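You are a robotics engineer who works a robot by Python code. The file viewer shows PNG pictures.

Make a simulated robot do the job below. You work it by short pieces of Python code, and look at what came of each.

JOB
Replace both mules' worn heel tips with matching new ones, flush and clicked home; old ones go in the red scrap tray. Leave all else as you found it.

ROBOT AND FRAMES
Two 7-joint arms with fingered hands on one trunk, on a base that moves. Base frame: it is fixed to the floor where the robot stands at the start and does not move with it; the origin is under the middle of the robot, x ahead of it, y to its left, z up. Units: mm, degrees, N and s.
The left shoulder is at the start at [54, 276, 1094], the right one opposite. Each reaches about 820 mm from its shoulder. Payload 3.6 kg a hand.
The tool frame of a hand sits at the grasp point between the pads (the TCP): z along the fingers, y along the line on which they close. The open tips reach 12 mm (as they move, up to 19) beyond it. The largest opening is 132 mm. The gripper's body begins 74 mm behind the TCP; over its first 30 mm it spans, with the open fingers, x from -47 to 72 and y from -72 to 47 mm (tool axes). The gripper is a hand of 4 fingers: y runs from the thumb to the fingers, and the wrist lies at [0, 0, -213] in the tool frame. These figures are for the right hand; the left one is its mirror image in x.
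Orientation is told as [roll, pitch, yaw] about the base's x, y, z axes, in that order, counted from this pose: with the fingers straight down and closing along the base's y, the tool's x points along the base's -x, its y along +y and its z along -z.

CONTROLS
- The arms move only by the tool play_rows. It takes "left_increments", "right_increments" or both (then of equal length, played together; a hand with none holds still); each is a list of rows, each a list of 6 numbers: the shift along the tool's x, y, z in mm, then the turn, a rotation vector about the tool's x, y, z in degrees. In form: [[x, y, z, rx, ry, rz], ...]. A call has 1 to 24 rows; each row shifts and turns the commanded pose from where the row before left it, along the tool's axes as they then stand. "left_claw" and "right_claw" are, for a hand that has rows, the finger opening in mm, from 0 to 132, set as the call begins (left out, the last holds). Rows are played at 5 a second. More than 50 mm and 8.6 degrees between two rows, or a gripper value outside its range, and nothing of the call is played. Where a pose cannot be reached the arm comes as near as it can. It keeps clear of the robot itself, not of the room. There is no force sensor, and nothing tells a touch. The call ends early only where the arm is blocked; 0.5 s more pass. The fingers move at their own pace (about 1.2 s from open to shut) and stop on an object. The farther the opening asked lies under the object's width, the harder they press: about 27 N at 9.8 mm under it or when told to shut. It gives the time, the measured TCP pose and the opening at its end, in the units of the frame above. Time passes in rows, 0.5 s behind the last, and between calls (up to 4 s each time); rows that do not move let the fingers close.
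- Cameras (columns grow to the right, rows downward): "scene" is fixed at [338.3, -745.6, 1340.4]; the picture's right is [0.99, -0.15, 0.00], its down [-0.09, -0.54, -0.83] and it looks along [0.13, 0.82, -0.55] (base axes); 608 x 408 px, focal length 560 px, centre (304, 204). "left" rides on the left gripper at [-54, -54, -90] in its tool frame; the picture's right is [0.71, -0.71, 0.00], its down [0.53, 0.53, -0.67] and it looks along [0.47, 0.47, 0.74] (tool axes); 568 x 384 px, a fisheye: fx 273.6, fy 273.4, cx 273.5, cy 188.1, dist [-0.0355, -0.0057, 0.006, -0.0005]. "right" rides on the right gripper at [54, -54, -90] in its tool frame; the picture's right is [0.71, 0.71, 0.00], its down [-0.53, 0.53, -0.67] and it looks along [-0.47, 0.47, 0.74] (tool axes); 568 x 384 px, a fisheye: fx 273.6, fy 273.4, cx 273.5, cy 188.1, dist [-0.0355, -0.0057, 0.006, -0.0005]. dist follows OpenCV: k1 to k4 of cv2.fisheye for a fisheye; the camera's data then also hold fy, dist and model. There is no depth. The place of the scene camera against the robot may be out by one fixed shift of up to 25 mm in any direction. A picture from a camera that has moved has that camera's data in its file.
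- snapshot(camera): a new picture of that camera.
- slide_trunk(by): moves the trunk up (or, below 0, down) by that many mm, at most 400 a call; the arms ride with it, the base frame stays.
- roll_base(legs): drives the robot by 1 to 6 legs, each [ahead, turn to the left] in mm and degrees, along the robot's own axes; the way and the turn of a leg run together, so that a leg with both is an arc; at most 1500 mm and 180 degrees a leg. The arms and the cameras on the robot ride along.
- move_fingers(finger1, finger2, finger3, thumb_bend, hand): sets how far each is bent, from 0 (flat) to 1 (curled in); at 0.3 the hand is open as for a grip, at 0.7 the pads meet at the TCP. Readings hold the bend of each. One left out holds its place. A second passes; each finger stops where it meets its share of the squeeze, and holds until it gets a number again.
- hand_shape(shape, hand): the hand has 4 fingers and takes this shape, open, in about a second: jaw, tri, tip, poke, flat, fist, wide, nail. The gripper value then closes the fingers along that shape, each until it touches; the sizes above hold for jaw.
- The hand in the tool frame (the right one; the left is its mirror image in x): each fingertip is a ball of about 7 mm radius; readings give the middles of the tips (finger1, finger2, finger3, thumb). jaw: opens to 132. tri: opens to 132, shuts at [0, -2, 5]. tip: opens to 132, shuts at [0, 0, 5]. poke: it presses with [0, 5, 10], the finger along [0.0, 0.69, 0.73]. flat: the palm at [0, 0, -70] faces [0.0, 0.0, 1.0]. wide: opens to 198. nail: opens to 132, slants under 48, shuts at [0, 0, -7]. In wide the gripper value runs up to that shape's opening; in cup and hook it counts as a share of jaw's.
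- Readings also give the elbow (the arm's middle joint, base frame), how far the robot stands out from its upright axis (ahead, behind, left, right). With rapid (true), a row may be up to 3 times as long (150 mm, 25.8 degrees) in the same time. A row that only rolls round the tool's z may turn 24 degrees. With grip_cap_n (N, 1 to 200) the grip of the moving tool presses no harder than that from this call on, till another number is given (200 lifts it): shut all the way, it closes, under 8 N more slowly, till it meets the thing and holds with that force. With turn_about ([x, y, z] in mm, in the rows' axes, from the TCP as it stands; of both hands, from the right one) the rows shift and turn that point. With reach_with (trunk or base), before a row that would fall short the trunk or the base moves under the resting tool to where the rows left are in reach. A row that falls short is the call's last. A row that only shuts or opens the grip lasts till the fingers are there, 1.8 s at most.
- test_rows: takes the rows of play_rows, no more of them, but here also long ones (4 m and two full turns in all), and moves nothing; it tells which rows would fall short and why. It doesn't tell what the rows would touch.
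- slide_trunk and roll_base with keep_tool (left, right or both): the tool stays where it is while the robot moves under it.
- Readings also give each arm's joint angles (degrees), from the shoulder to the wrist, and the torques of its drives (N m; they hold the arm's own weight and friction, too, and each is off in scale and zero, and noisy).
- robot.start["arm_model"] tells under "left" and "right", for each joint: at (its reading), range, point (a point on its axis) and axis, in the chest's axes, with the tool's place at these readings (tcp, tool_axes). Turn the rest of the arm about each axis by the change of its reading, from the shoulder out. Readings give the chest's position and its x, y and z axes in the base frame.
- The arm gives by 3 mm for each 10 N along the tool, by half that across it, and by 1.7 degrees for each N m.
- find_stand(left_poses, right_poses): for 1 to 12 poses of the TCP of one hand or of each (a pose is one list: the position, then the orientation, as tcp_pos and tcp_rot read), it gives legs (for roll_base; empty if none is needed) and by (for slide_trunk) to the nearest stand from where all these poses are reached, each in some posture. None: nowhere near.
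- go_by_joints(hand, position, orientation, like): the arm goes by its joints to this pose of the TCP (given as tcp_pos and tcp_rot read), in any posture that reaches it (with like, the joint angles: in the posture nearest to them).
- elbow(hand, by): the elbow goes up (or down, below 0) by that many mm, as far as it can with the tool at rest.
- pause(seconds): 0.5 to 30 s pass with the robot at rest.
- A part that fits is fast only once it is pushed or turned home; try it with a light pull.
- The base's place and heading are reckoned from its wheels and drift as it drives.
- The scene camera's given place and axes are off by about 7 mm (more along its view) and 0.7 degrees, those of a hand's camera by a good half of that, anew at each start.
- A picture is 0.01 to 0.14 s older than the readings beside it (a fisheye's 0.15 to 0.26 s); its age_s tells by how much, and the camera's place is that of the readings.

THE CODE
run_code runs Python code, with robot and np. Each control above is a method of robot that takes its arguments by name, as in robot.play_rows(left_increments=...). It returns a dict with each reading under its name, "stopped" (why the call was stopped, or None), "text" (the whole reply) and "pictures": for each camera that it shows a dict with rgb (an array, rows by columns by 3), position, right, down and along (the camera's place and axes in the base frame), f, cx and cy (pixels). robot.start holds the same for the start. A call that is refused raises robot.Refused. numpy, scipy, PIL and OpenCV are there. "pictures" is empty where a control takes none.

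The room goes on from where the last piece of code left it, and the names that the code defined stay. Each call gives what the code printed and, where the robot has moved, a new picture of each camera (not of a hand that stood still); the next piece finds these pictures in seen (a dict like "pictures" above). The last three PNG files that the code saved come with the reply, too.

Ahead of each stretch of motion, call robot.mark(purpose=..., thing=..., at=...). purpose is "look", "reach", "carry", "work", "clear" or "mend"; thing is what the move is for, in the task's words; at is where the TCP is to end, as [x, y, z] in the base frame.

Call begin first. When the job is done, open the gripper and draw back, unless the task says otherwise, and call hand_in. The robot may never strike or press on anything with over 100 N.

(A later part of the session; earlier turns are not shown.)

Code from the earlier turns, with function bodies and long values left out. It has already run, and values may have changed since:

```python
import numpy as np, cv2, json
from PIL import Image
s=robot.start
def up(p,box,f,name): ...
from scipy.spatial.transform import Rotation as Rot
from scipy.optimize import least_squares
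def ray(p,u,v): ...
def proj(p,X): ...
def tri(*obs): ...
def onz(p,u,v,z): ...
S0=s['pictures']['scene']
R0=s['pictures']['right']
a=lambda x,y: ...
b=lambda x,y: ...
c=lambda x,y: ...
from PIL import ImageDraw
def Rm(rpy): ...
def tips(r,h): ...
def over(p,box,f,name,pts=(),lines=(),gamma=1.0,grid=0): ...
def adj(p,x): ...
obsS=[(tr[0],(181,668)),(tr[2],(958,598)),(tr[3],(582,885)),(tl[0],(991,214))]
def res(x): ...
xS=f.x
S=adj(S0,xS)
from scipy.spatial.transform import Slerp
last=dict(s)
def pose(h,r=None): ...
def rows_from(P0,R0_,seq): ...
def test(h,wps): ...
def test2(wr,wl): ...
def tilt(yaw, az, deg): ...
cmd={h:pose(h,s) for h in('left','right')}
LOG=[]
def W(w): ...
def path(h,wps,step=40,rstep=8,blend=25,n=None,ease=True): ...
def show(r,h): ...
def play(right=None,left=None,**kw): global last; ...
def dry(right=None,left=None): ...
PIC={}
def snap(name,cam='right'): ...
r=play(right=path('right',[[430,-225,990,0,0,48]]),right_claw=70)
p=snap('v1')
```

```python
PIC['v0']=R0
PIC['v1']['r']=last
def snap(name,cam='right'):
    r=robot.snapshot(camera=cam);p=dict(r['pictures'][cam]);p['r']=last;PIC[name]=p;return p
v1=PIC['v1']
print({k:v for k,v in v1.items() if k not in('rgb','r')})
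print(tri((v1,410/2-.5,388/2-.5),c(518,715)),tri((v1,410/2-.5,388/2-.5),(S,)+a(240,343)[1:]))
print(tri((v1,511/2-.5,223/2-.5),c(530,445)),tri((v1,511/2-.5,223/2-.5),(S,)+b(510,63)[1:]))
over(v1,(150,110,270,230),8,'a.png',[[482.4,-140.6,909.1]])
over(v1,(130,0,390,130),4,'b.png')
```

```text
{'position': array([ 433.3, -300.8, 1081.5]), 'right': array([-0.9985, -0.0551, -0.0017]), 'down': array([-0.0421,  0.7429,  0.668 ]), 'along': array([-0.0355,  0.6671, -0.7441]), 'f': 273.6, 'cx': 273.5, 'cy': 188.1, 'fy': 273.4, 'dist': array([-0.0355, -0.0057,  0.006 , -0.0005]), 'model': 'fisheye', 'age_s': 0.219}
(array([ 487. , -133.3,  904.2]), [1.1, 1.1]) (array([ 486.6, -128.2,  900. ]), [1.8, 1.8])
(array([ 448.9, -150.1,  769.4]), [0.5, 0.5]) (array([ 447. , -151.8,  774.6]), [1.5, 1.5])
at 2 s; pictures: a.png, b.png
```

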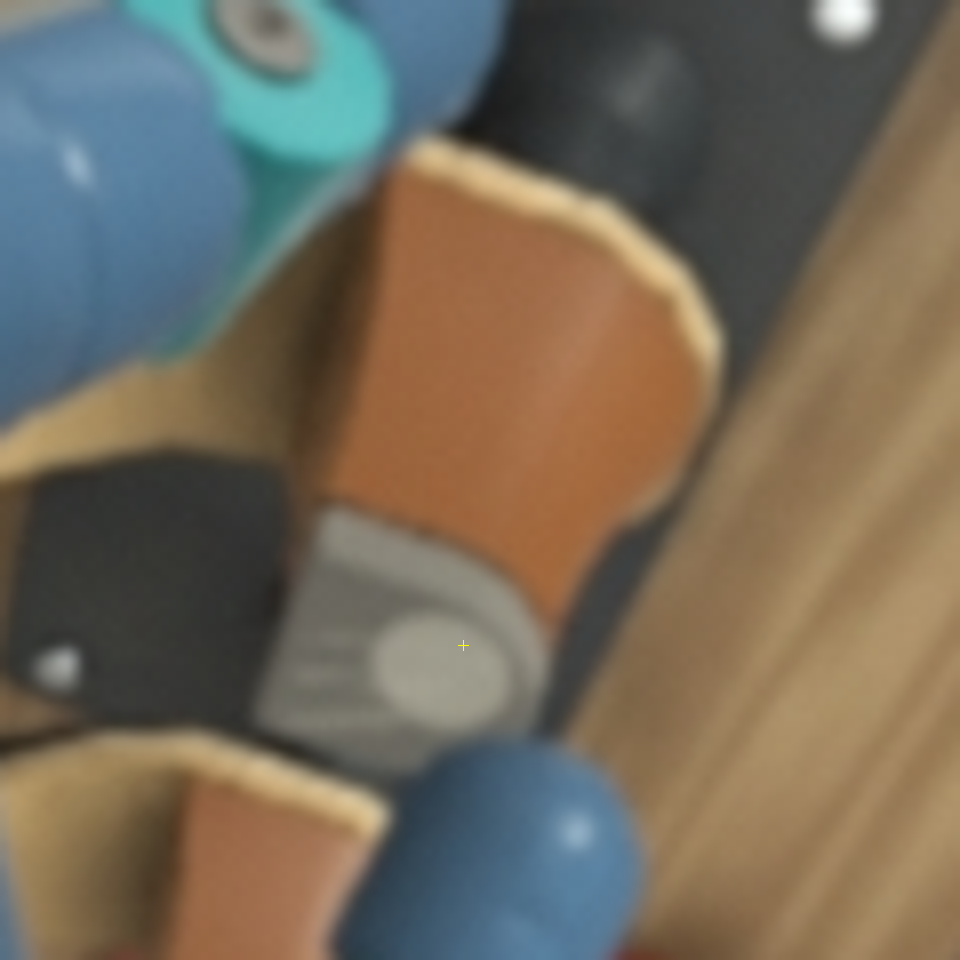

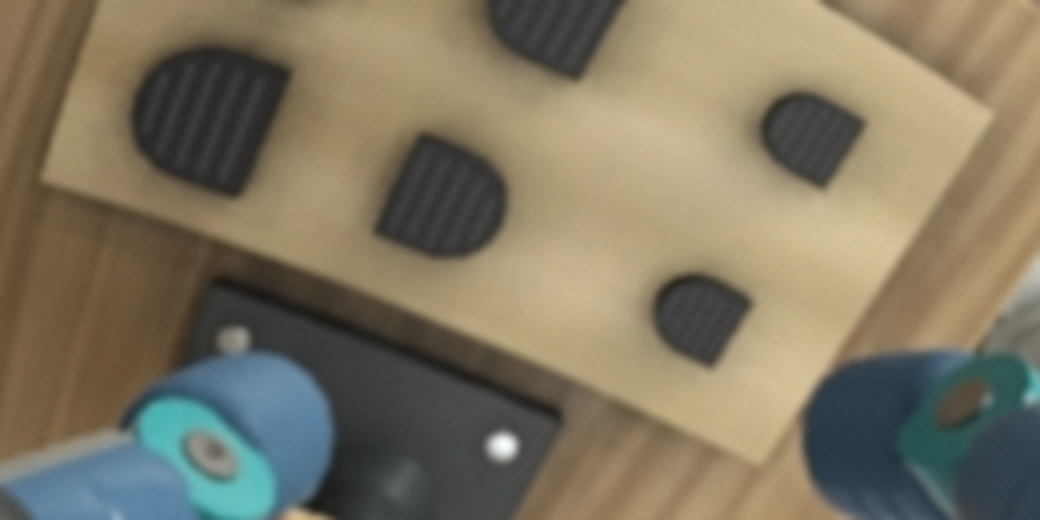

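```python
r=play(right=path('right',[[483,-145,965,0,0,62],[489,-135,942,0,0,65.5]],step=35))
p=snap('v2')
over(p,(190,50,370,230),6,'a.png',[[490,-134,903]])
```

```text
t 4.2 stopped None
right pos [487.6, -136.3, 942.9] rot [-0.1, 0.2, 65.2] open 69.9 cmd [ 489. -135.  942.]
  tips [[41.2, 0.6, 4.5], [0.7, 40.8, 5.1], [-40.4, 0.6, 5.1], [0.4, -41.8, 5.4]] bend [0.49, 0.49, 0.49, 0.49]
  q [88.1, 43.3, -62.8, 91.8, -87.2, 99.5, 91.7] tq [10.78, 5.93, 5.09, -0.51, -0.03, -0.03, -0.02] elbow [349.4, -386.0, 1109.5]
at 4 s; pictures: scene, right, a.png
```

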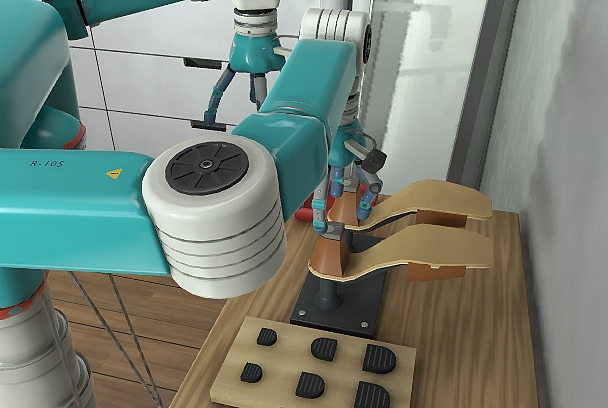

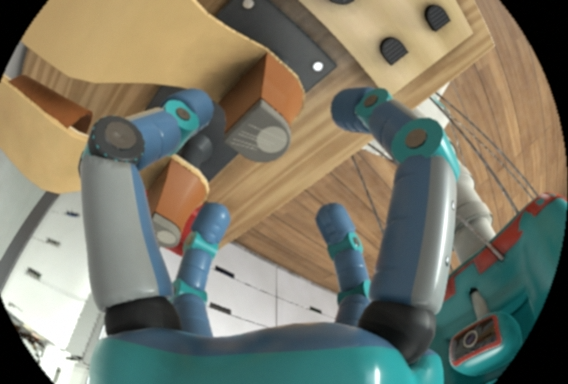

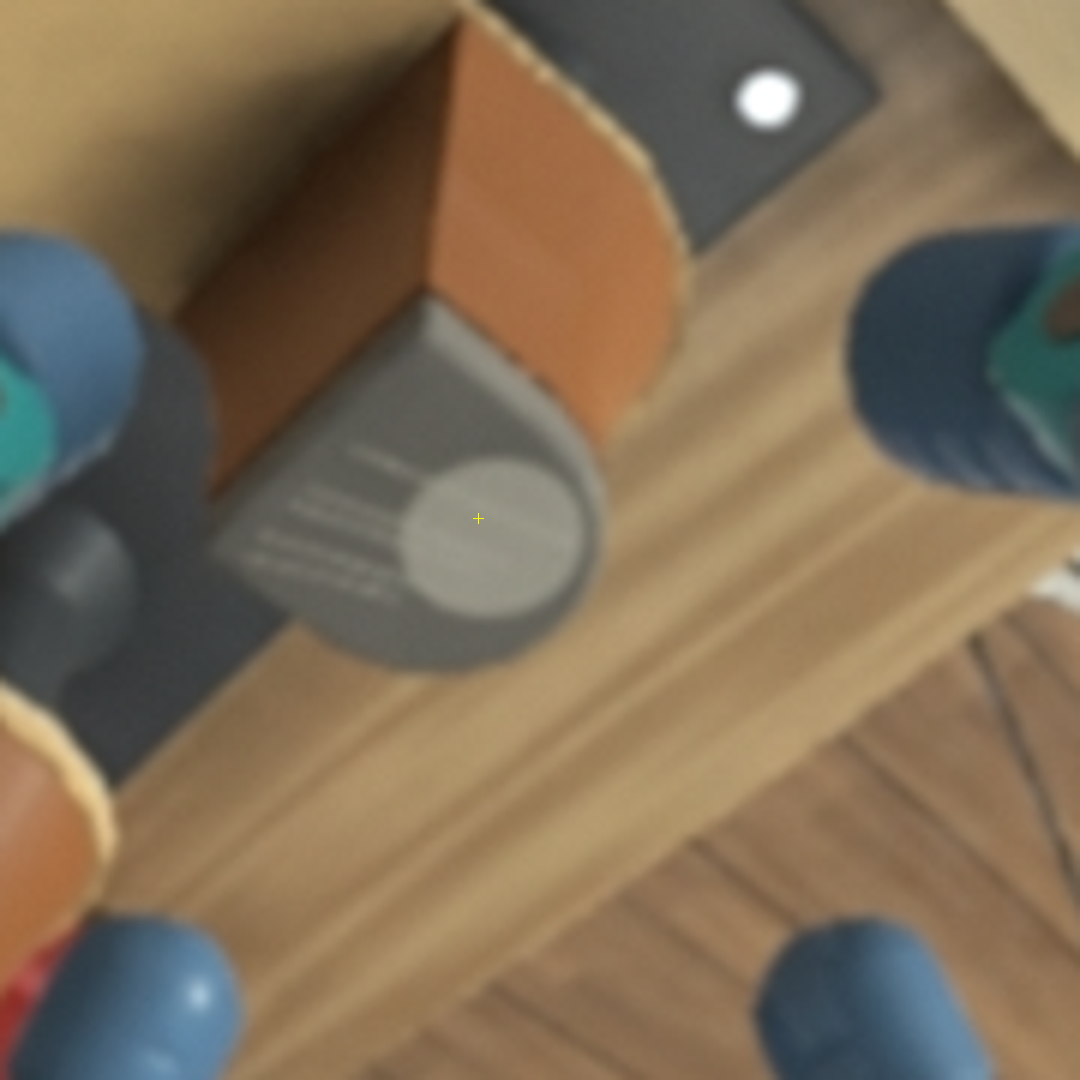

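```python
v2=PIC['v2']
over(v2,(300,0,500,110),6,'a.png')
over(v2,(140,70,400,260),4,'b.png',tips(last,'right'))
over(R0,(280,180,350,280),10,'c.png')
```

```text
at 4 s; pictures: a.png, b.png, c.png
```

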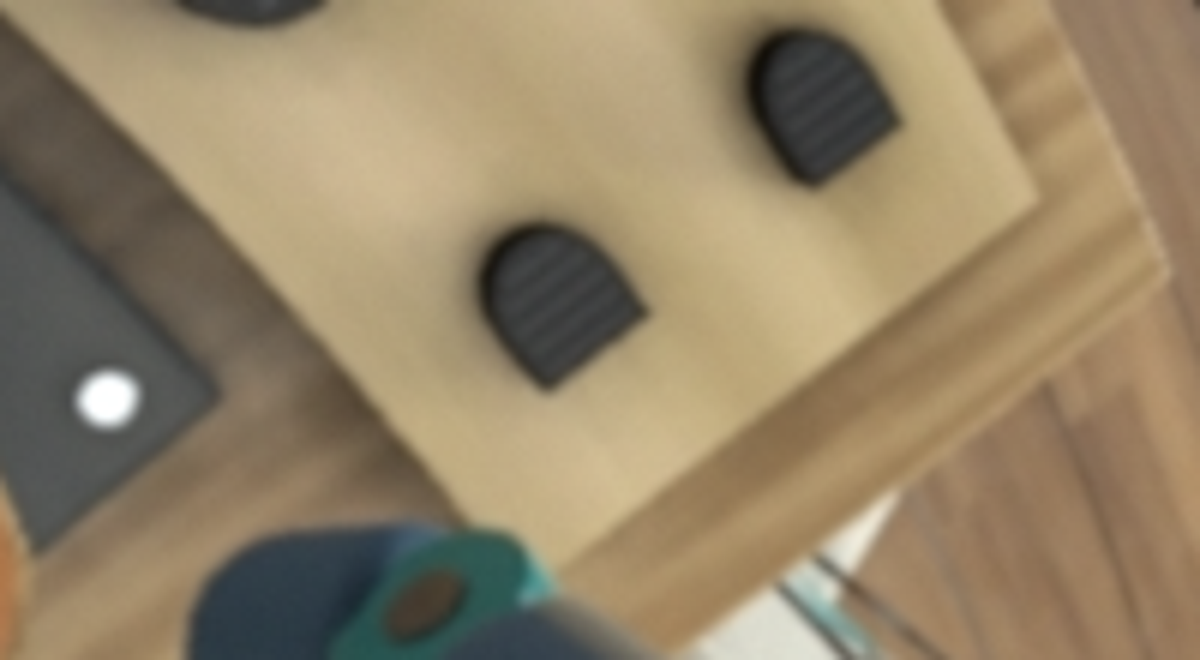

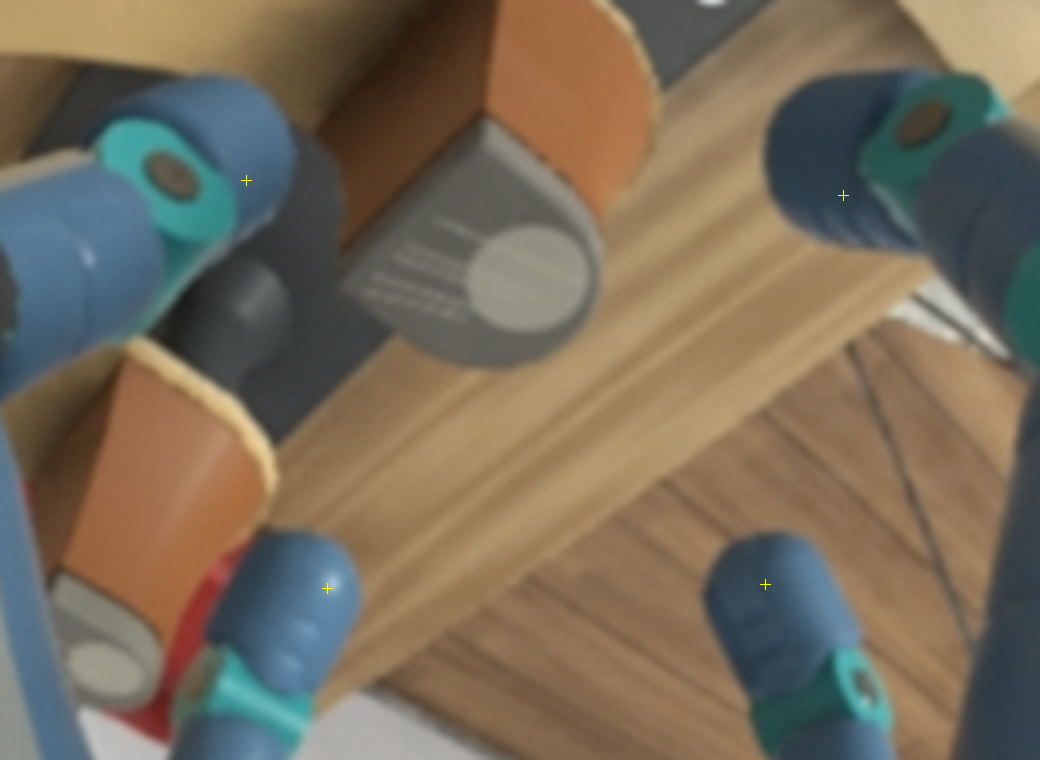

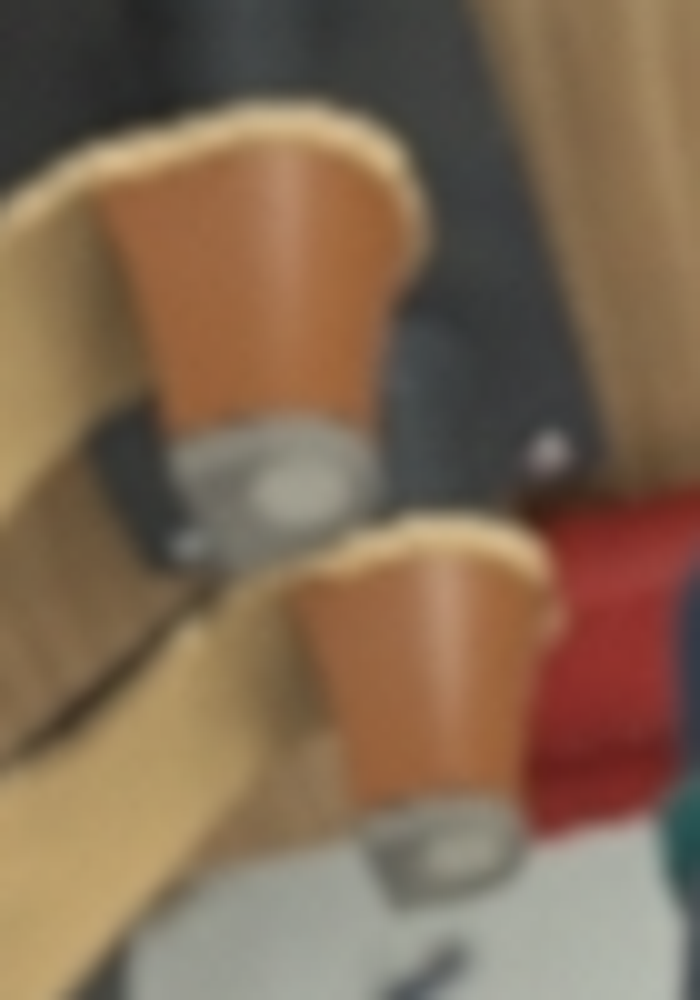

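```python
OBS=[]
def ob(view,box,f,**kw):
    for k,(x,y) in kw.items(): OBS.append((view,k,box[0]+x/f-.5,box[1]+y/f-.5))
PIC['S']=S0;PIC['v0']=dict(R0);PIC['v0']['r']=s
ob('S',(280,160),5,spotN=(240,343),spotF=(327,115))
ob('S',(200,300),5,sc1=(510,63),sc2=(822,123),bc1=(232,80),bc2=(1080,242),bc3=(50,457),pl1=(451,95),s1a=(313,140),s1b=(286,203),s2a=(237,313),s2b=(204,383),m1a=(688,201),m1b=(661,288),m2a=(513,358),m2b=(480,457),l1a=(838,221),l1b=(814,332))
ob('v0',(180,50),4,sc1=(530,445),sc2=(351,498),bc1=(660,355),bc2=(186,502),bc3=(582,85),s1a=(585,343),s2a=(545,217),m1a=(367,415),m2a=(383,279),l1a=(289,447))
ob('v0',(280,180),10,spotN=(300,490),spotF=(458,850),sc3=(188,545),sc4=(548,452))
ob('v1',(130,0),4,sc1=(502,446),sc2=(233,340),bc1=(760,466),bc2=(42,182),bc3=(993,115),pl1=(562,418),s1a=(712,368),s1b=(752,302),s2a=(825,189),s2b=(866,122),m1a=(374,232),m1b=(421,132),m2a=(579,80),l1a=(238,198),l1b=(291,70))
ob('v1',(150,110),8,spotN=(440,668),sc3=(58,668),tNl=(255,722),hNr=(326,502))
ob('v2',(190,50),6,spotN=(493,537),sc1=(768,99),pl1=(880,98),tNl=(212,552),hNr=(428,287))
ob('v2',(300,0),6,bc3=(1038,200),s1a=(547,392),s1b=(651,314),s2a=(815,188),s2b=(903,123))
ob('v2',(140,70),4,spotF=(103,670))
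def hadj(p,x,e=np.zeros(6)):
    q=dict(p);C=np.c_[p['right'],p['down'],p['along']]
    C2=Rot.from_rotvec(np.radians(e[3:])).as_matrix()@C@Rot.from_rotvec(np.radians(x[3:6])).as_matrix()
    q['position']=p['position']+C@x[:3]+e[:3];q['right'],q['down'],q['along']=C2.T
    return q
TOOLCAM=dict(R0);TOOLCAM.update(position=np.array([54.,-54,-90]),right=np.array([.7071,.7071,0]),down=np.array([-.5255,.5255,-.6691]),along=np.array([-.4731,.4731,.7431]))
FOBS=[([0,-41,5],(228,143)),([41,0,5],(835,155)),([-41,0,5],(305,583)),([0,41,5],(762,587))]
xH=np.zeros(6);EV={};PT={}
def cam(n): return adj(PIC[n],xS) if n.startswith('S') else hadj(PIC[n],xH,EV.get(n,np.zeros(6)))
def BA(verbose=True):
    global xS,xH,EV,PT
    names=sorted({o[1] for o in OBS if sum(q[1]==o[1] for q in OBS)>1});views=sorted({o[0] for o in OBS if not o[0].startswith('S')})
    X0=[tri(*[(cam(v),u,w) for v,k,u,w in OBS if k==n])[0] for n in names];O=[o for o in OBS if o[1] in names]
    def unpack(x):
        return x[:6],x[6:12],x[12:14],dict(zip(views,x[14:14+6*len(views)].reshape(-1,6))),dict(zip(names,x[14+6*len(views):].reshape(-1,3)))
    def res(x):
        a_,h_,nz,E,P=unpack(x);C={v:hadj(PIC[v],h_,E[v]) for v in views};C['S']=adj(S0,a_);r=[]
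        for v,k,u,w in O: r+=list((proj(C[v],P[k])[0]-[u,w])/.45)
        for X,(u,v) in obsS: r+=list((proj(C['S'],X)[0]-[60+u/4-.5,60+v/4-.5])/2)
        T=hadj(TOOLCAM,h_)
        for X,(u,v) in FOBS:
            X=np.array(X,float);X[:2]*=1+nz[0]/41;X[2]+=nz[1]
            r+=list((proj(T,X)[0]-[140+u/4-.5,70+v/4-.5])/1.5)
        return np.r_[r,a_[:3]/18,a_[3:]/.6,h_[:3]/2.5,h_[3:]/.35,nz/1.5,np.concatenate([E[v]/[.3,.3,.3,.08,.08,.08] for v in views])]
    f=least_squares(res,np.r_[xS,xH,0,0,np.zeros(6*len(views)),np.ravel(X0)],loss='soft_l1')
    xS,xH,nz,EV,PT=unpack(f.x)
    sd=np.sqrt(np.diag(np.linalg.inv(f.jac.T@f.jac)))
    print('xS',xS.round(2),'xH',xH.round(2),'sd',sd[6:12].round(2),nz.round(2),'cost',f.cost)
    if verbose:
        for v in views: print(v,EV[v].round(2))
        for n in names: print(n,PT[n].round(1))
    for i,o in enumerate(O):
        if np.hypot(*f.fun[2*i:2*i+2])>2.2: print('res',o[:2],(f.fun[2*i:2*i+2]*.45).round(1))
np.set_printoptions(suppress=True,linewidth=160)
BA()
for k in('s1','s2','m1','l1'): print(k,np.linalg.norm(PT[k+'a']-PT[k+'b']),np.degrees(np.arctan2(*(PT[k+'a']-PT[k+'b'])[[1,0]])))
print(np.degrees(np.arctan2(*(PT['spotF']-PT['spotN'])[[1,0]])),np.degrees(np.arctan2(*(PT['sc3']-PT['sc2'])[[1,0]])),np.degrees(np.arctan2(*(PT['tNl']-PT['hNr'])[[1,0]])),np.linalg.norm((PT['tNl']-PT['hNr'])[:2]))
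```

```text
xS [17.19 17.83 -3.83  0.51 -0.18 -0.47] xH [ 0.16  1.15  4.31  0.01  0.16 -0.03] sd [0.64 1.02 2.14 0.16 0.21 0.23] [0.67 0.74] cost 26.393782707061995
v0 [ 0.01  0.14  0.    0.08 -0.01  0.06]
v1 [ 0.08 -0.47  0.14 -0.11  0.02 -0.23]
v2 [-0.1   0.13 -0.21  0.03 -0.03  0.04]
bc1 [ 369.6 -153.6  783.4]
bc2 [ 585.3 -244.2  778.6]
bc3 [ 316.8 -273.2  782.9]
hNr [ 499.4 -148.5  894.7]
l1a [ 521.5 -234.4  786.7]
l1b [ 505.2 -270.9  788.8]
m1a [ 483.3 -223.1  788.6]
m1b [ 470.4 -252.1  790.2]
m2a [ 430.3 -267.3  789.2]
pl1 [ 430.2 -158.6  771.6]
s1a [ 388.9 -187.   790.7]
s1b [ 379.7 -208.1  790.6]
s2a [ 364.1 -243.7  791.1]
s2b [ 355.1 -264.4  791.3]
sc1 [ 448.  -151.1  774.8]
sc2 [ 530.5 -186.1  772.9]
sc3 [601.5 -15.4 785.8]
spotF [537.1 -17.1 902.5]
spotN [ 486.6 -130.4  902.5]
tNl [ 510.6 -120.   902.1]
res ('v1', 'pl1') [-0.4  0.9]
s1 23.053547436731513 66.32996462738835
s2 22.60240762256046 66.50542746593263
m1 31.741042501184587 65.98237690611558
l1 39.9831135921167 65.97551178287813
65.98185906463746 67.39439042786573 68.58513890427918 30.68078686434535
at 4 s; pictures: none, as the robot has not moved
```

```python
from scipy.ndimage import map_coordinates, gaussian_filter
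def Dxy(Wd,Ln,n=24):
    # x toward the flat side; origin at the middle of the bounding box
    r=Wd/2;cx=-Ln/2+r;t=np.radians(np.linspace(90,270,n))
    return np.r_[[[Ln/2,-r],[Ln/2,r]],np.c_[cx+r*np.cos(t),r*np.sin(t)],[[Ln/2,-r]]]
def D3(x,y,z,yaw,Wd,Ln,Rt=None):
    q=Dxy(Wd,Ln);q=np.c_[q,np.zeros(len(q))]@Rot.from_euler('z',yaw,degrees=True).as_matrix().T
    if Rt is not None:q=q@Rt.T
    return q+[x,y,z]
def rect(p,c,z,yaw=-24,half=25,sc=16,gamma=1.,name=None,Ds=()):
    # top view of the plane z round c; picture right = toward the toe
    g=(np.arange(2*half*sc)+.5)/sc-half;U,V=np.meshgrid(g,-g);cs,sn=np.cos(np.radians(yaw)),np.sin(np.radians(yaw))
    X=np.c_[(c[0]+cs*U-sn*V).ravel(),(c[1]+sn*U+cs*V).ravel(),np.full(U.size,z)]
    uv=proj(p,X).astype(np.float32).reshape(*U.shape,2)
    im=cv2.remap(p['rgb'],uv[...,0],uv[...,1],cv2.INTER_CUBIC);im=Image.fromarray((255*(im/255.)**gamma).astype(np.uint8));d=ImageDraw.Draw(im)
    for k in range(-half//5*5,half+1,5):
        for j in range(-half//5*5,half+1,5):
            x,y=(k+half)*sc,(j+half)*sc;d.line([x-2,y,x+2,y],fill='yellow');d.line([x,y-2,x,y+2],fill='yellow')
    for Wd,Ln in Ds: d.line([((x+half)*sc,(half-y)*sc) for x,y in Dxy(Wd,Ln)],fill='lime')
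    if name: im.save(name)
    return im
def side(ims,name):
    o=Image.new('RGB',(sum(i.width for i in ims),max(i.height for i in ims)));x=0
    for i in ims:o.paste(i,(x,0));x+=i.width
    o.save(name)
side([rect(cam(v),(490.4,-127.8),902.3,sc=12,Ds=[(31,32)]) for v in('v2','v1')],'a.png')
side([rect(cam(v),(462.3,-231.1),789.5,sc=12,Ds=[(31,32)],gamma=.6) for v in('v1','S')],'b.png')
side([rect(cam(v),(541,-18.8),902.3,sc=12,Ds=[(31,32)]) for v in('v2','S')],'c.png')
```

```text
at 4 s; pictures: a.png, b.png, c.png
```

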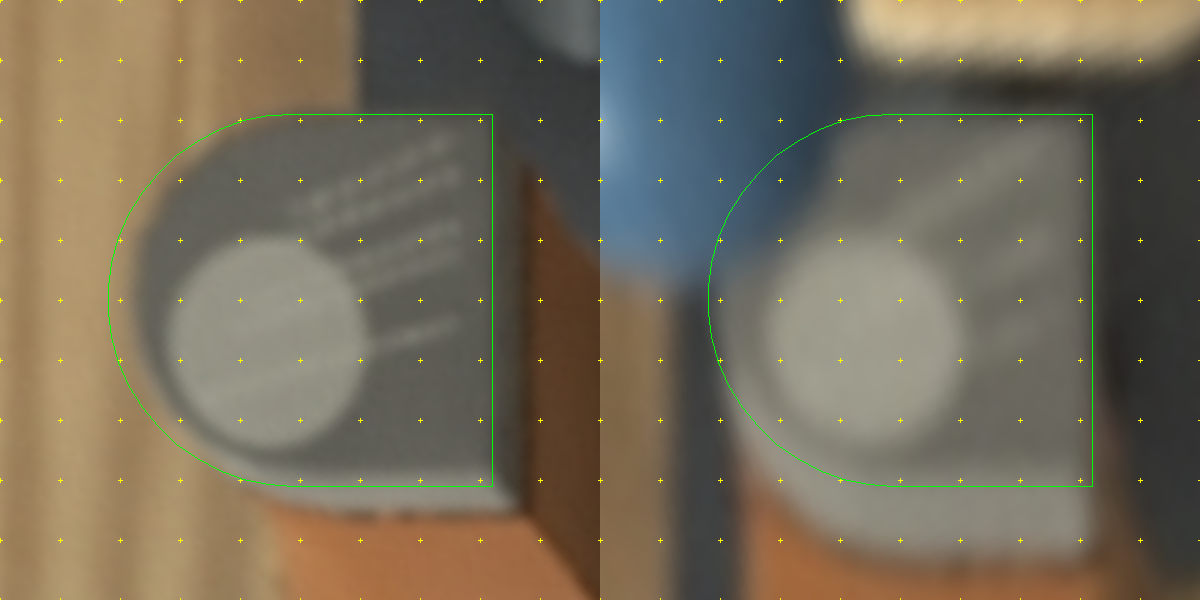

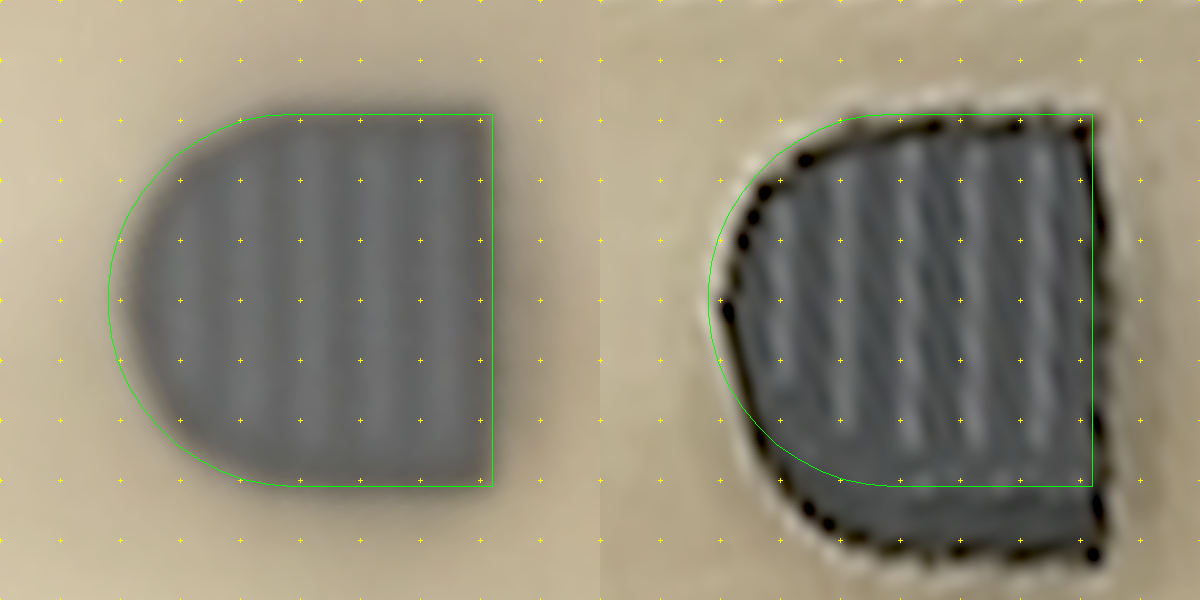

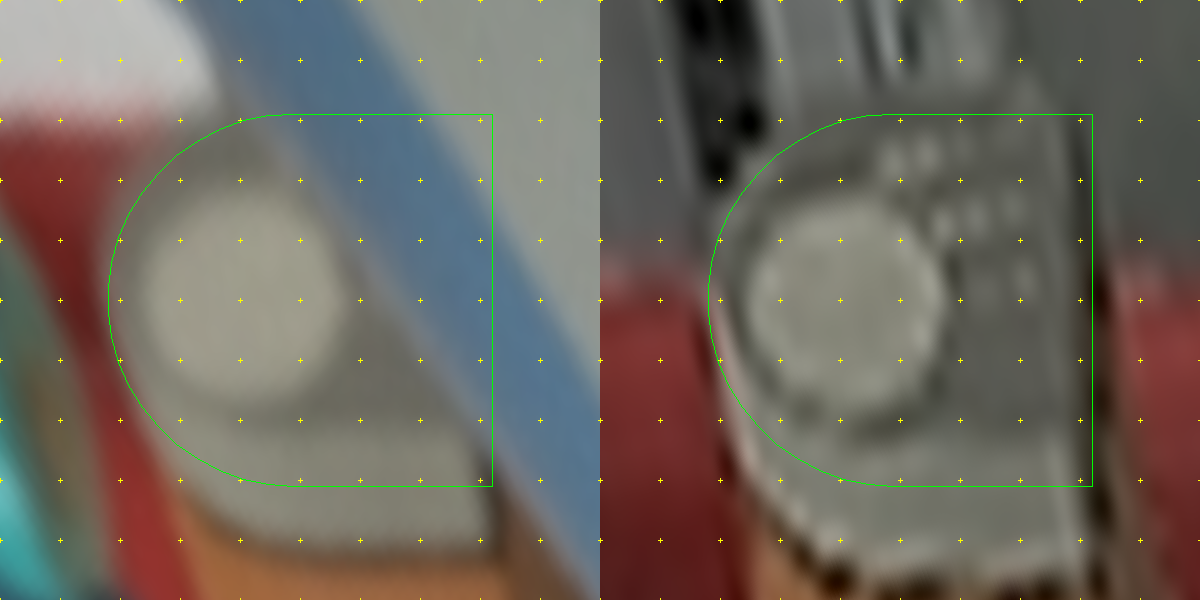

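```python
robot.mark(purpose='reach',thing="near mule's worn heel tip",at=[491.6,-127.3,903])
r=play(right=path('right',[[491.8,-127.1,925,0,0,66],[491.8,-127.1,903,0,0,66]],step=14,blend=8),right_claw=48)
p=snap('v3')
over(cam('v3'),(170,80,380,260),5,'a.png',tips(last,'right'),[D3(491.6,-127.3,902.3,-24,30,30),D3(491.6,-127.3,894.7,-24,30,30)])
```

```text
t 5.5 stopped None
right pos [491.0, -126.4, 905.6] rot [0.2, -0.1, 66.2] open 47.1 cmd [ 491.8 -127.1  903. ]
  tips [[28.9, 0.2, 5.4], [0.0, 29.5, 4.8], [-28.4, 0.0, 4.6], [-0.3, -30.0, 4.7]] bend [0.56, 0.56, 0.56, 0.55]
  q [85.1, 41.2, -64.8, 91.2, -90.4, 96.0, 90.7] tq [10.54, 5.32, 4.93, -0.41, -0.07, -0.08, -0.01] elbow [349.4, -378.5, 1091.3]
at 5 s; pictures: scene, right, a.png
```

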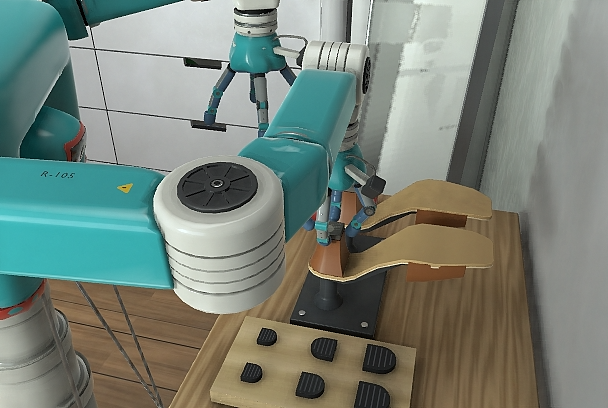

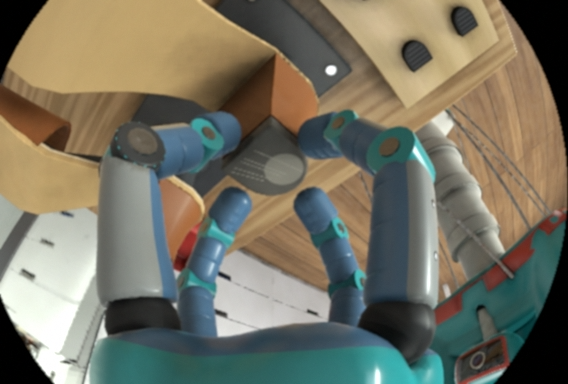

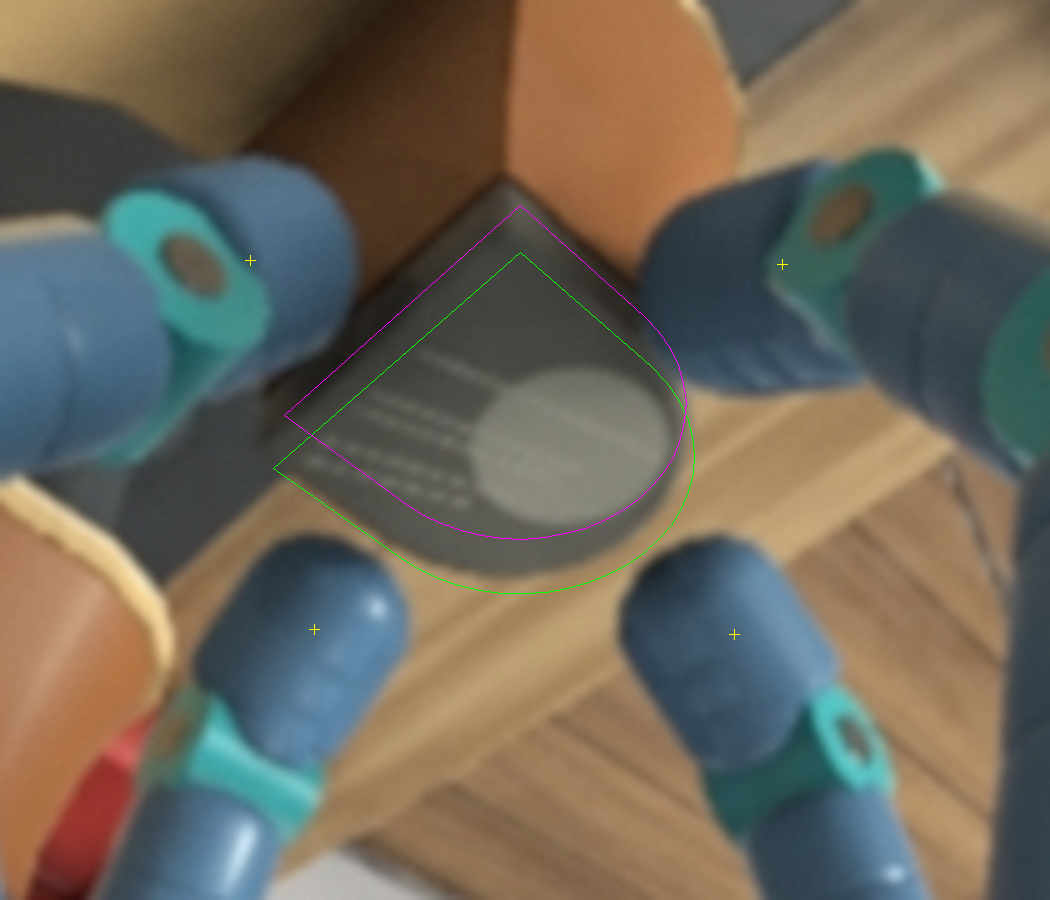

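```python
old=PIC['v3'];p=snap('v3')
print(old['position'],p['position'],seen['right']['position'],old['age_s'],p['age_s'],np.abs(old['rgb'].astype(int)-p['rgb']).mean())
over(cam('v3'),(170,80,380,260),5,'a.png',tips(last,'right'),[D3(491.6,-127.3,902.3,-24,30,30),D3(491.6,-127.3,894.7,-24,30,30)])
over(cam('v3'),(220,0,520,130),4,'b.png',list(PT.values()))
```

```text
[ 519.9 -199.1  995.5] [ 519.9 -199.1  995.5] [ 519.9 -199.1  995.5] 0.234 0.234 23.789973347026603
at 5 s; pictures: a.png, b.png
```

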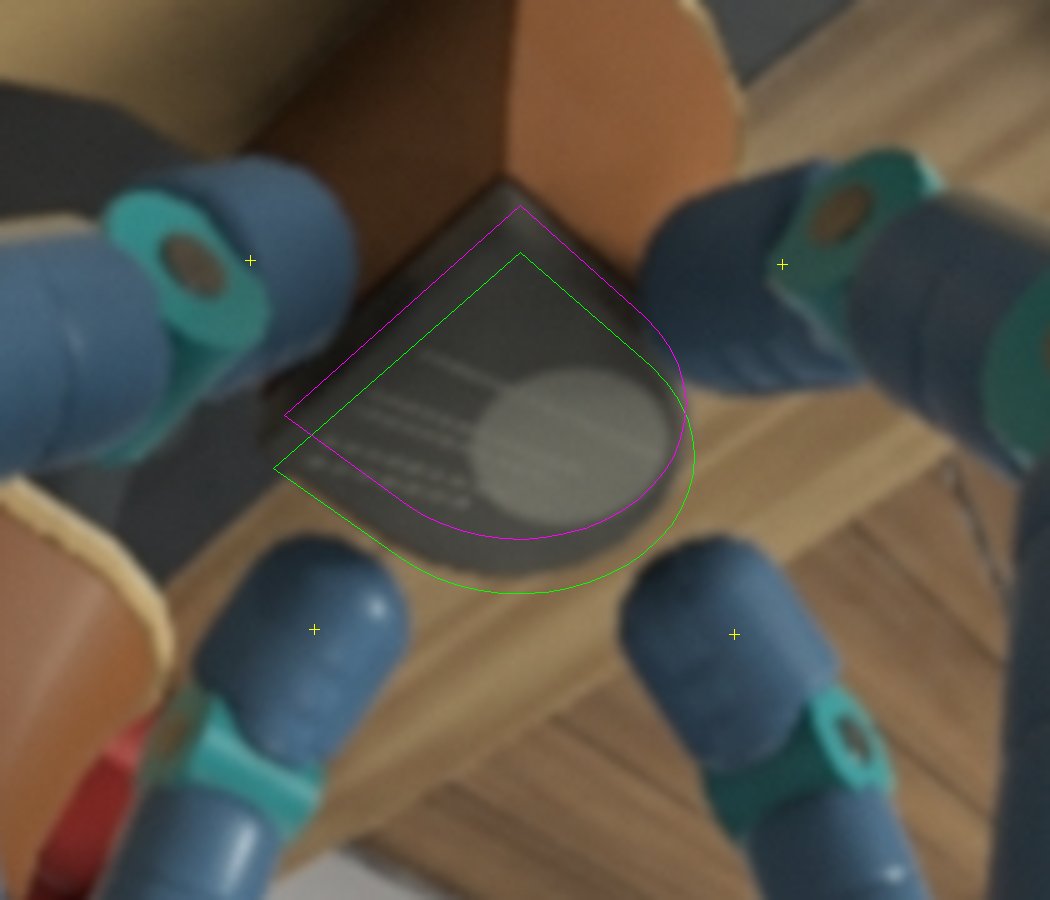

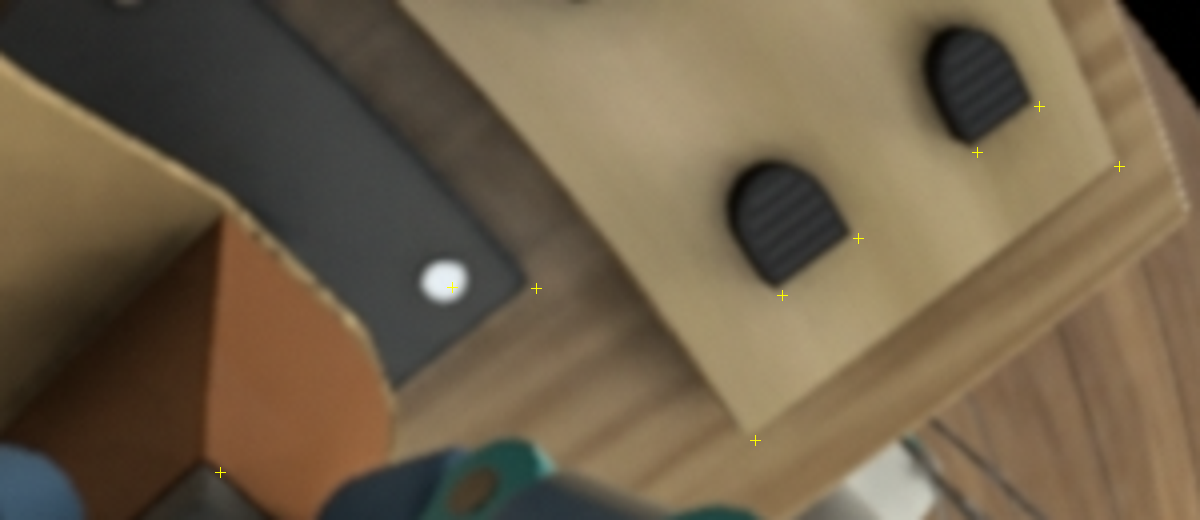

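```python
ob('v3',(170,80),5,spotN=(571,446),hNr=(505,178),tNl=(259,447))
ob('v3',(220,0),4,sc1=(444,281),pl1=(528,281),bc1=(749,433),bc3=(1114,160),s1a=(776,289),s1b=(852,233),s2a=(970,145),s2b=(1032,100))
for v in('v0','v1','v2','v3'):
    P,R=pose('right',PIC[v]['r']);p=PIC[v]
    C=R.T@np.c_[p['right'],p['down'],p['along']];C0=np.c_[TOOLCAM['right'],TOOLCAM['down'],TOOLCAM['along']]
    print(v,(R.T@(p['position']-P)).round(2),np.degrees(Rot.from_matrix(C@C0.T).as_rotvec()).round(2))
SIG=np.array([.7,.7,.7,.17,.17,.17])
import inspect
def BA(verbose=True):
    global xS,xH,EV,PT
    names=sorted({o[1] for o in OBS if sum(q[1]==o[1] for q in OBS)>1});views=sorted({o[0] for o in OBS if not o[0].startswith('S')})
    X0=[PT[n] if n in PT else tri(*[(cam(v),u,w) for v,k,u,w in OBS if k==n])[0] for n in names];O=[o for o in OBS if o[1] in names]
    def unpack(x):
        return x[:6],x[6:12],x[12:14],dict(zip(views,x[14:14+6*len(views)].reshape(-1,6))),dict(zip(names,x[14+6*len(views):].reshape(-1,3)))
    idx={v:[i for i,o in enumerate(O) if o[0]==v] for v in views+['S']};UV=np.array([o[2:] for o in O])
    def res(x):
        a_,h_,nz,E,P=unpack(x);C={v:hadj(PIC[v],h_,E[v]) for v in views};C['S']=adj(S0,a_);q=np.zeros((len(O),2))
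        for v,I in idx.items():
            if I:q[I]=proj(C[v],[P[O[i][1]] for i in I])
        r=list(((q-UV)/.4).ravel())
        for X,(u,v) in obsS: r+=list((proj(C['S'],X)[0]-[60+u/4-.5,60+v/4-.5])/2)
        T=hadj(TOOLCAM,h_)
        for X,(u,v) in FOBS:
            X=np.array(X,float);X[:2]*=1+nz[0]/41;X[2]+=nz[1]
            r+=list((proj(T,X)[0]-[140+u/4-.5,70+v/4-.5])/1.5)
        return np.r_[r,a_[:3]/18,a_[3:]/.6,h_[:3]/2.5,h_[3:]/.35,nz/1.5,np.concatenate([E[v]/SIG for v in views])]
    f=least_squares(res,np.r_[xS,xH,0,0,np.concatenate([EV.get(v,np.zeros(6)) for v in views]),np.ravel(X0)],loss='soft_l1',f_scale=2)
    xS,xH,nz,EV,PT=unpack(f.x)
    sd=np.sqrt(np.diag(np.linalg.inv(f.jac.T@f.jac)))
    print('xS',xS.round(2),'xH',xH.round(2),'sd',sd[6:12].round(2),nz.round(2),'cost',f.cost)
    if verbose:
        for v in views: print(v,EV[v].round(2))
        for n in names: print(n,PT[n].round(1))
    for i,o in enumerate(O):
        if np.hypot(*f.fun[2*i:2*i+2])>2.2: print('res',o[:2],(f.fun[2*i:2*i+2]*.4).round(1))
BA()
def tcp_of(v):
    p=cam(v);T=hadj(TOOLCAM,xH);R=np.c_[p['right'],p['down'],p['along']]@np.linalg.inv(np.c_[T['right'],T['down'],T['along']])
    return p['position']-R@T['position'],R
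for v in('v2','v3'): print(v,tcp_of(v)[0].round(1))
side([rect(cam(v),(491.6,-127.3),PT['spotN'][2],sc=12,Ds=[(30,30)],gamma=.7) for v in('v2','v3')],'a.png')
```

```text
v0 [ 53.7  -53.39 -89.79] [ 0.19  0.01 -0.03]
v1 [ 53.83 -53.22 -90.1 ] [ 0.13 -0.01  0.04]
v2 [ 53.49 -54.58 -89.92] [0.04 0.09 0.05]
v3 [ 54.7  -55.47 -90.19] [0.1  0.01 0.02]
xS [16.31 17.99 -2.71  0.38 -0.4  -0.44] xH [ 0.47  1.55  4.83  0.09 -0.   -0.17] sd [0.58 0.88 1.91 0.18 0.21 0.22] [0.51 0.5 ] cost 33.018193806970096
v0 [ 0.09  0.33  0.02  0.12 -0.05  0.12]
v1 [ 0.38 -0.79  0.36 -0.14  0.03 -0.34]
v2 [ 0.35  0.09 -0.89  0.01 -0.09  0.06]
v3 [-1.04  0.23  0.16  0.03  0.02  0.09]
bc1 [ 370.8 -153.4  782.1]
bc2 [ 586.5 -244.6  778.8]
bc3 [ 317.8 -273.   781.2]
hNr [ 500.1 -148.6  895.2]
l1a [ 522.8 -234.6  786.4]
l1b [ 506.4 -271.2  788.5]
m1a [ 484.6 -223.2  788. ]
m1b [ 471.6 -252.3  789.7]
m2a [ 431.4 -267.4  788.6]
pl1 [ 431.5 -158.3  770.3]
s1a [ 390.  -186.7  789.5]
s1b [ 380.7 -207.7  789.2]
s2a [ 365.2 -243.4  789.5]
s2b [ 356.1 -264.1  789.5]
sc1 [ 449.2 -150.8  773.7]
sc2 [ 531.9 -186.2  772.5]
sc3 [606.8  -9.9 779.7]
spotF [537.6 -17.3 902.2]
spotN [ 487.3 -130.7  902.7]
tNl [ 511.6 -119.9  901.6]
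res ('v1', 'pl1') [-0.4  0.9]
v2 [ 488.8 -136.1  941.8]
v3 [ 491.  -127.5  905.9]
at 5 s; pictures: a.png
```

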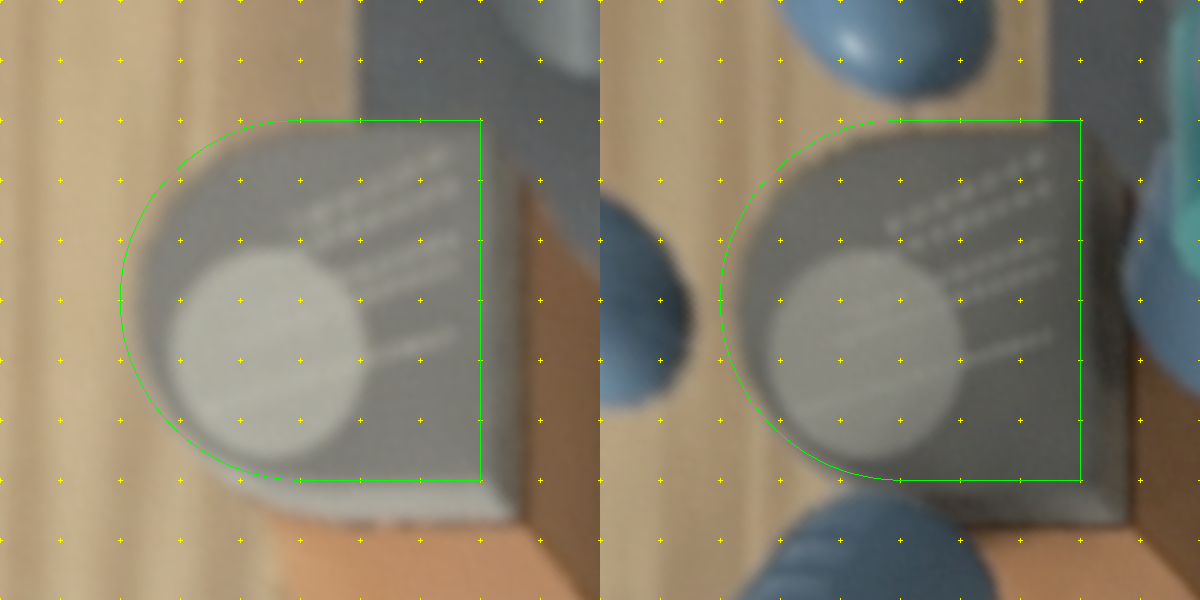

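```python
r=play(right=path('right',[[492.8,-127.7,901,0,0,66]],n=1))
robot.mark(purpose='work',thing="near mule's worn heel tip",at=[492.5,-128,903.5])
r=play(right=[cmd['right']]*2,right_claw=15)
p=snap('v4')
over(cam('v4'),(170,80,380,260),5,'a.png',tips(last,'right'),[D3(492.5,-128,902.3,-24,30,30),D3(492.5,-128,895,-24,30,30)],gamma=.7)
```

```text
t 6.1 stopped None
right pos [492.2, -127.5, 901.5] rot [0.2, -0.1, 66.0] open 48.2 cmd [ 492.8 -127.7  901. ]
  tips [[30.9, -0.1, 5.2], [-0.4, 31.1, 4.7], [-30.6, -0.4, 5.8], [-0.3, -30.0, 4.7]] bend [0.55, 0.55, 0.55, 0.55]
  q [84.9, 41.2, -64.9, 91.0, -90.6, 95.7, 90.3] tq [10.81, 5.12, 5.06, -0.71, -0.04, -0.03, -0.07] elbow [348.1, -378.7, 1091.2]
t 7.3 stopped None
right pos [492.2, -127.5, 901.1] rot [0.2, -0.1, 66.0] open 32.4 cmd [ 492.8 -127.7  901. ]
  tips [[21.0, 0.1, 4.0], [0.6, 17.6, 3.0], [-17.8, 0.2, 2.9], [0.1, -21.4, 3.6]] bend [0.62, 0.64, 0.64, 0.6]
  q [84.9, 41.2, -64.9, 91.0, -90.6, 95.8, 90.4] tq [10.98, 4.84, 5.42, -0.59, 0.04, -0.11, -0.06] elbow [348.1, -378.7, 1091.2]
at 7 s; pictures: scene, right, a.png
```

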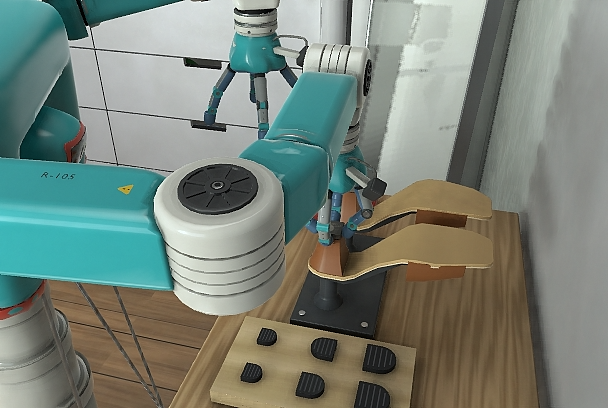

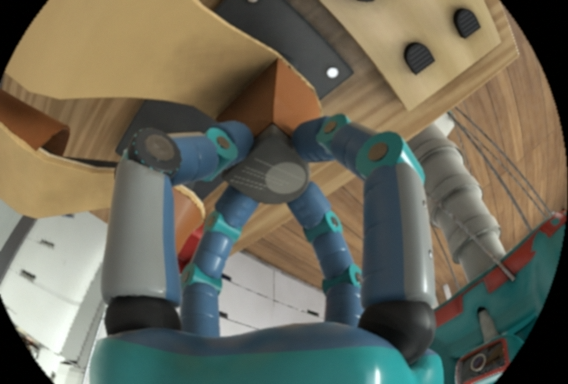

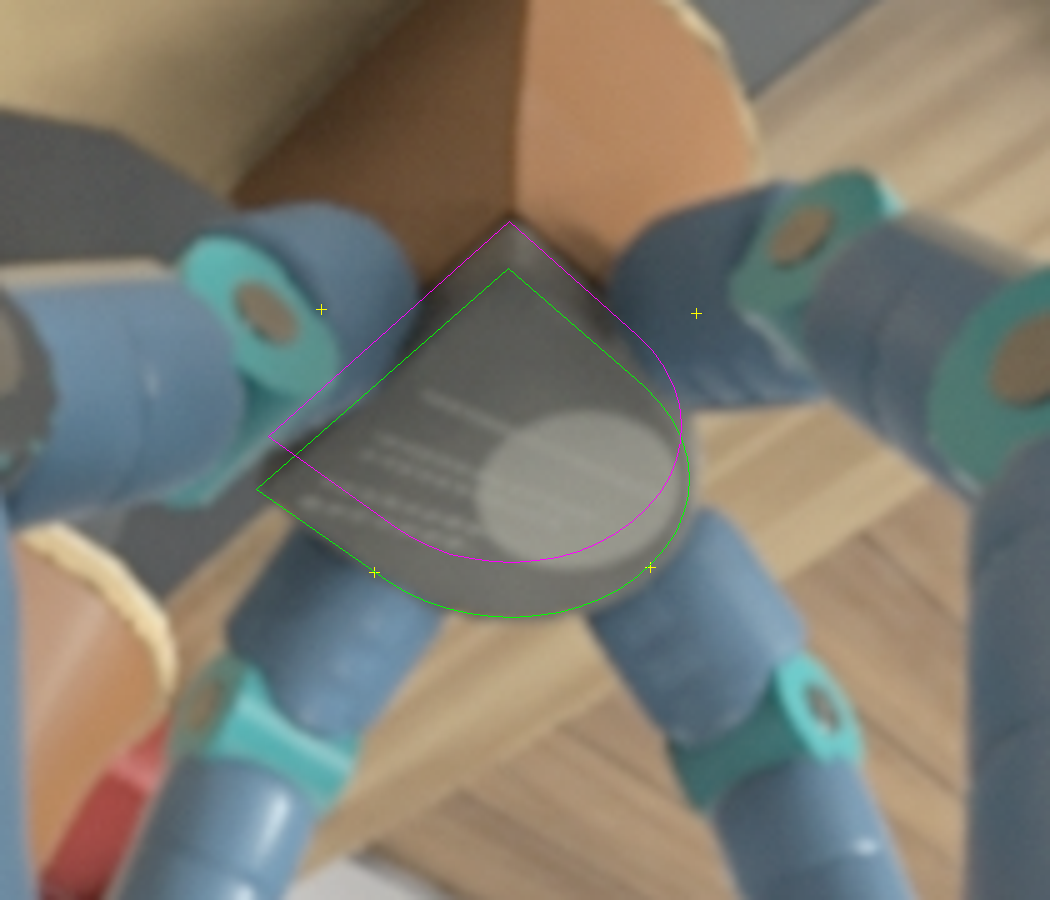

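```python
def toolcam(v):
    # the picture v with its camera in a frame at the TCP, z up, x toward the thumb (the heel's flat side)
    T=hadj(TOOLCAM,xH);M=np.array([[0,-1,0],[-1,0,0],[0,0,-1.]])
    q=dict(T);q['rgb']=PIC[v]['rgb']
    for k in('position','right','down','along'):q[k]=M@T[k]
    return q
print(toolcam('v4')['position'])
side([rect(toolcam('v4'),(1.9,-1.6),z,yaw=0,half=22,sc=11,Ds=[(28,28)],gamma=.6) for z in(1,3,4.5)],'a.png')
over(PIC['v4'],(220,0,520,130),4,'b.png')
```

```text
[ 50.56200303 -51.23282535  87.44507401]
at 7 s; pictures: a.png, b.png
```

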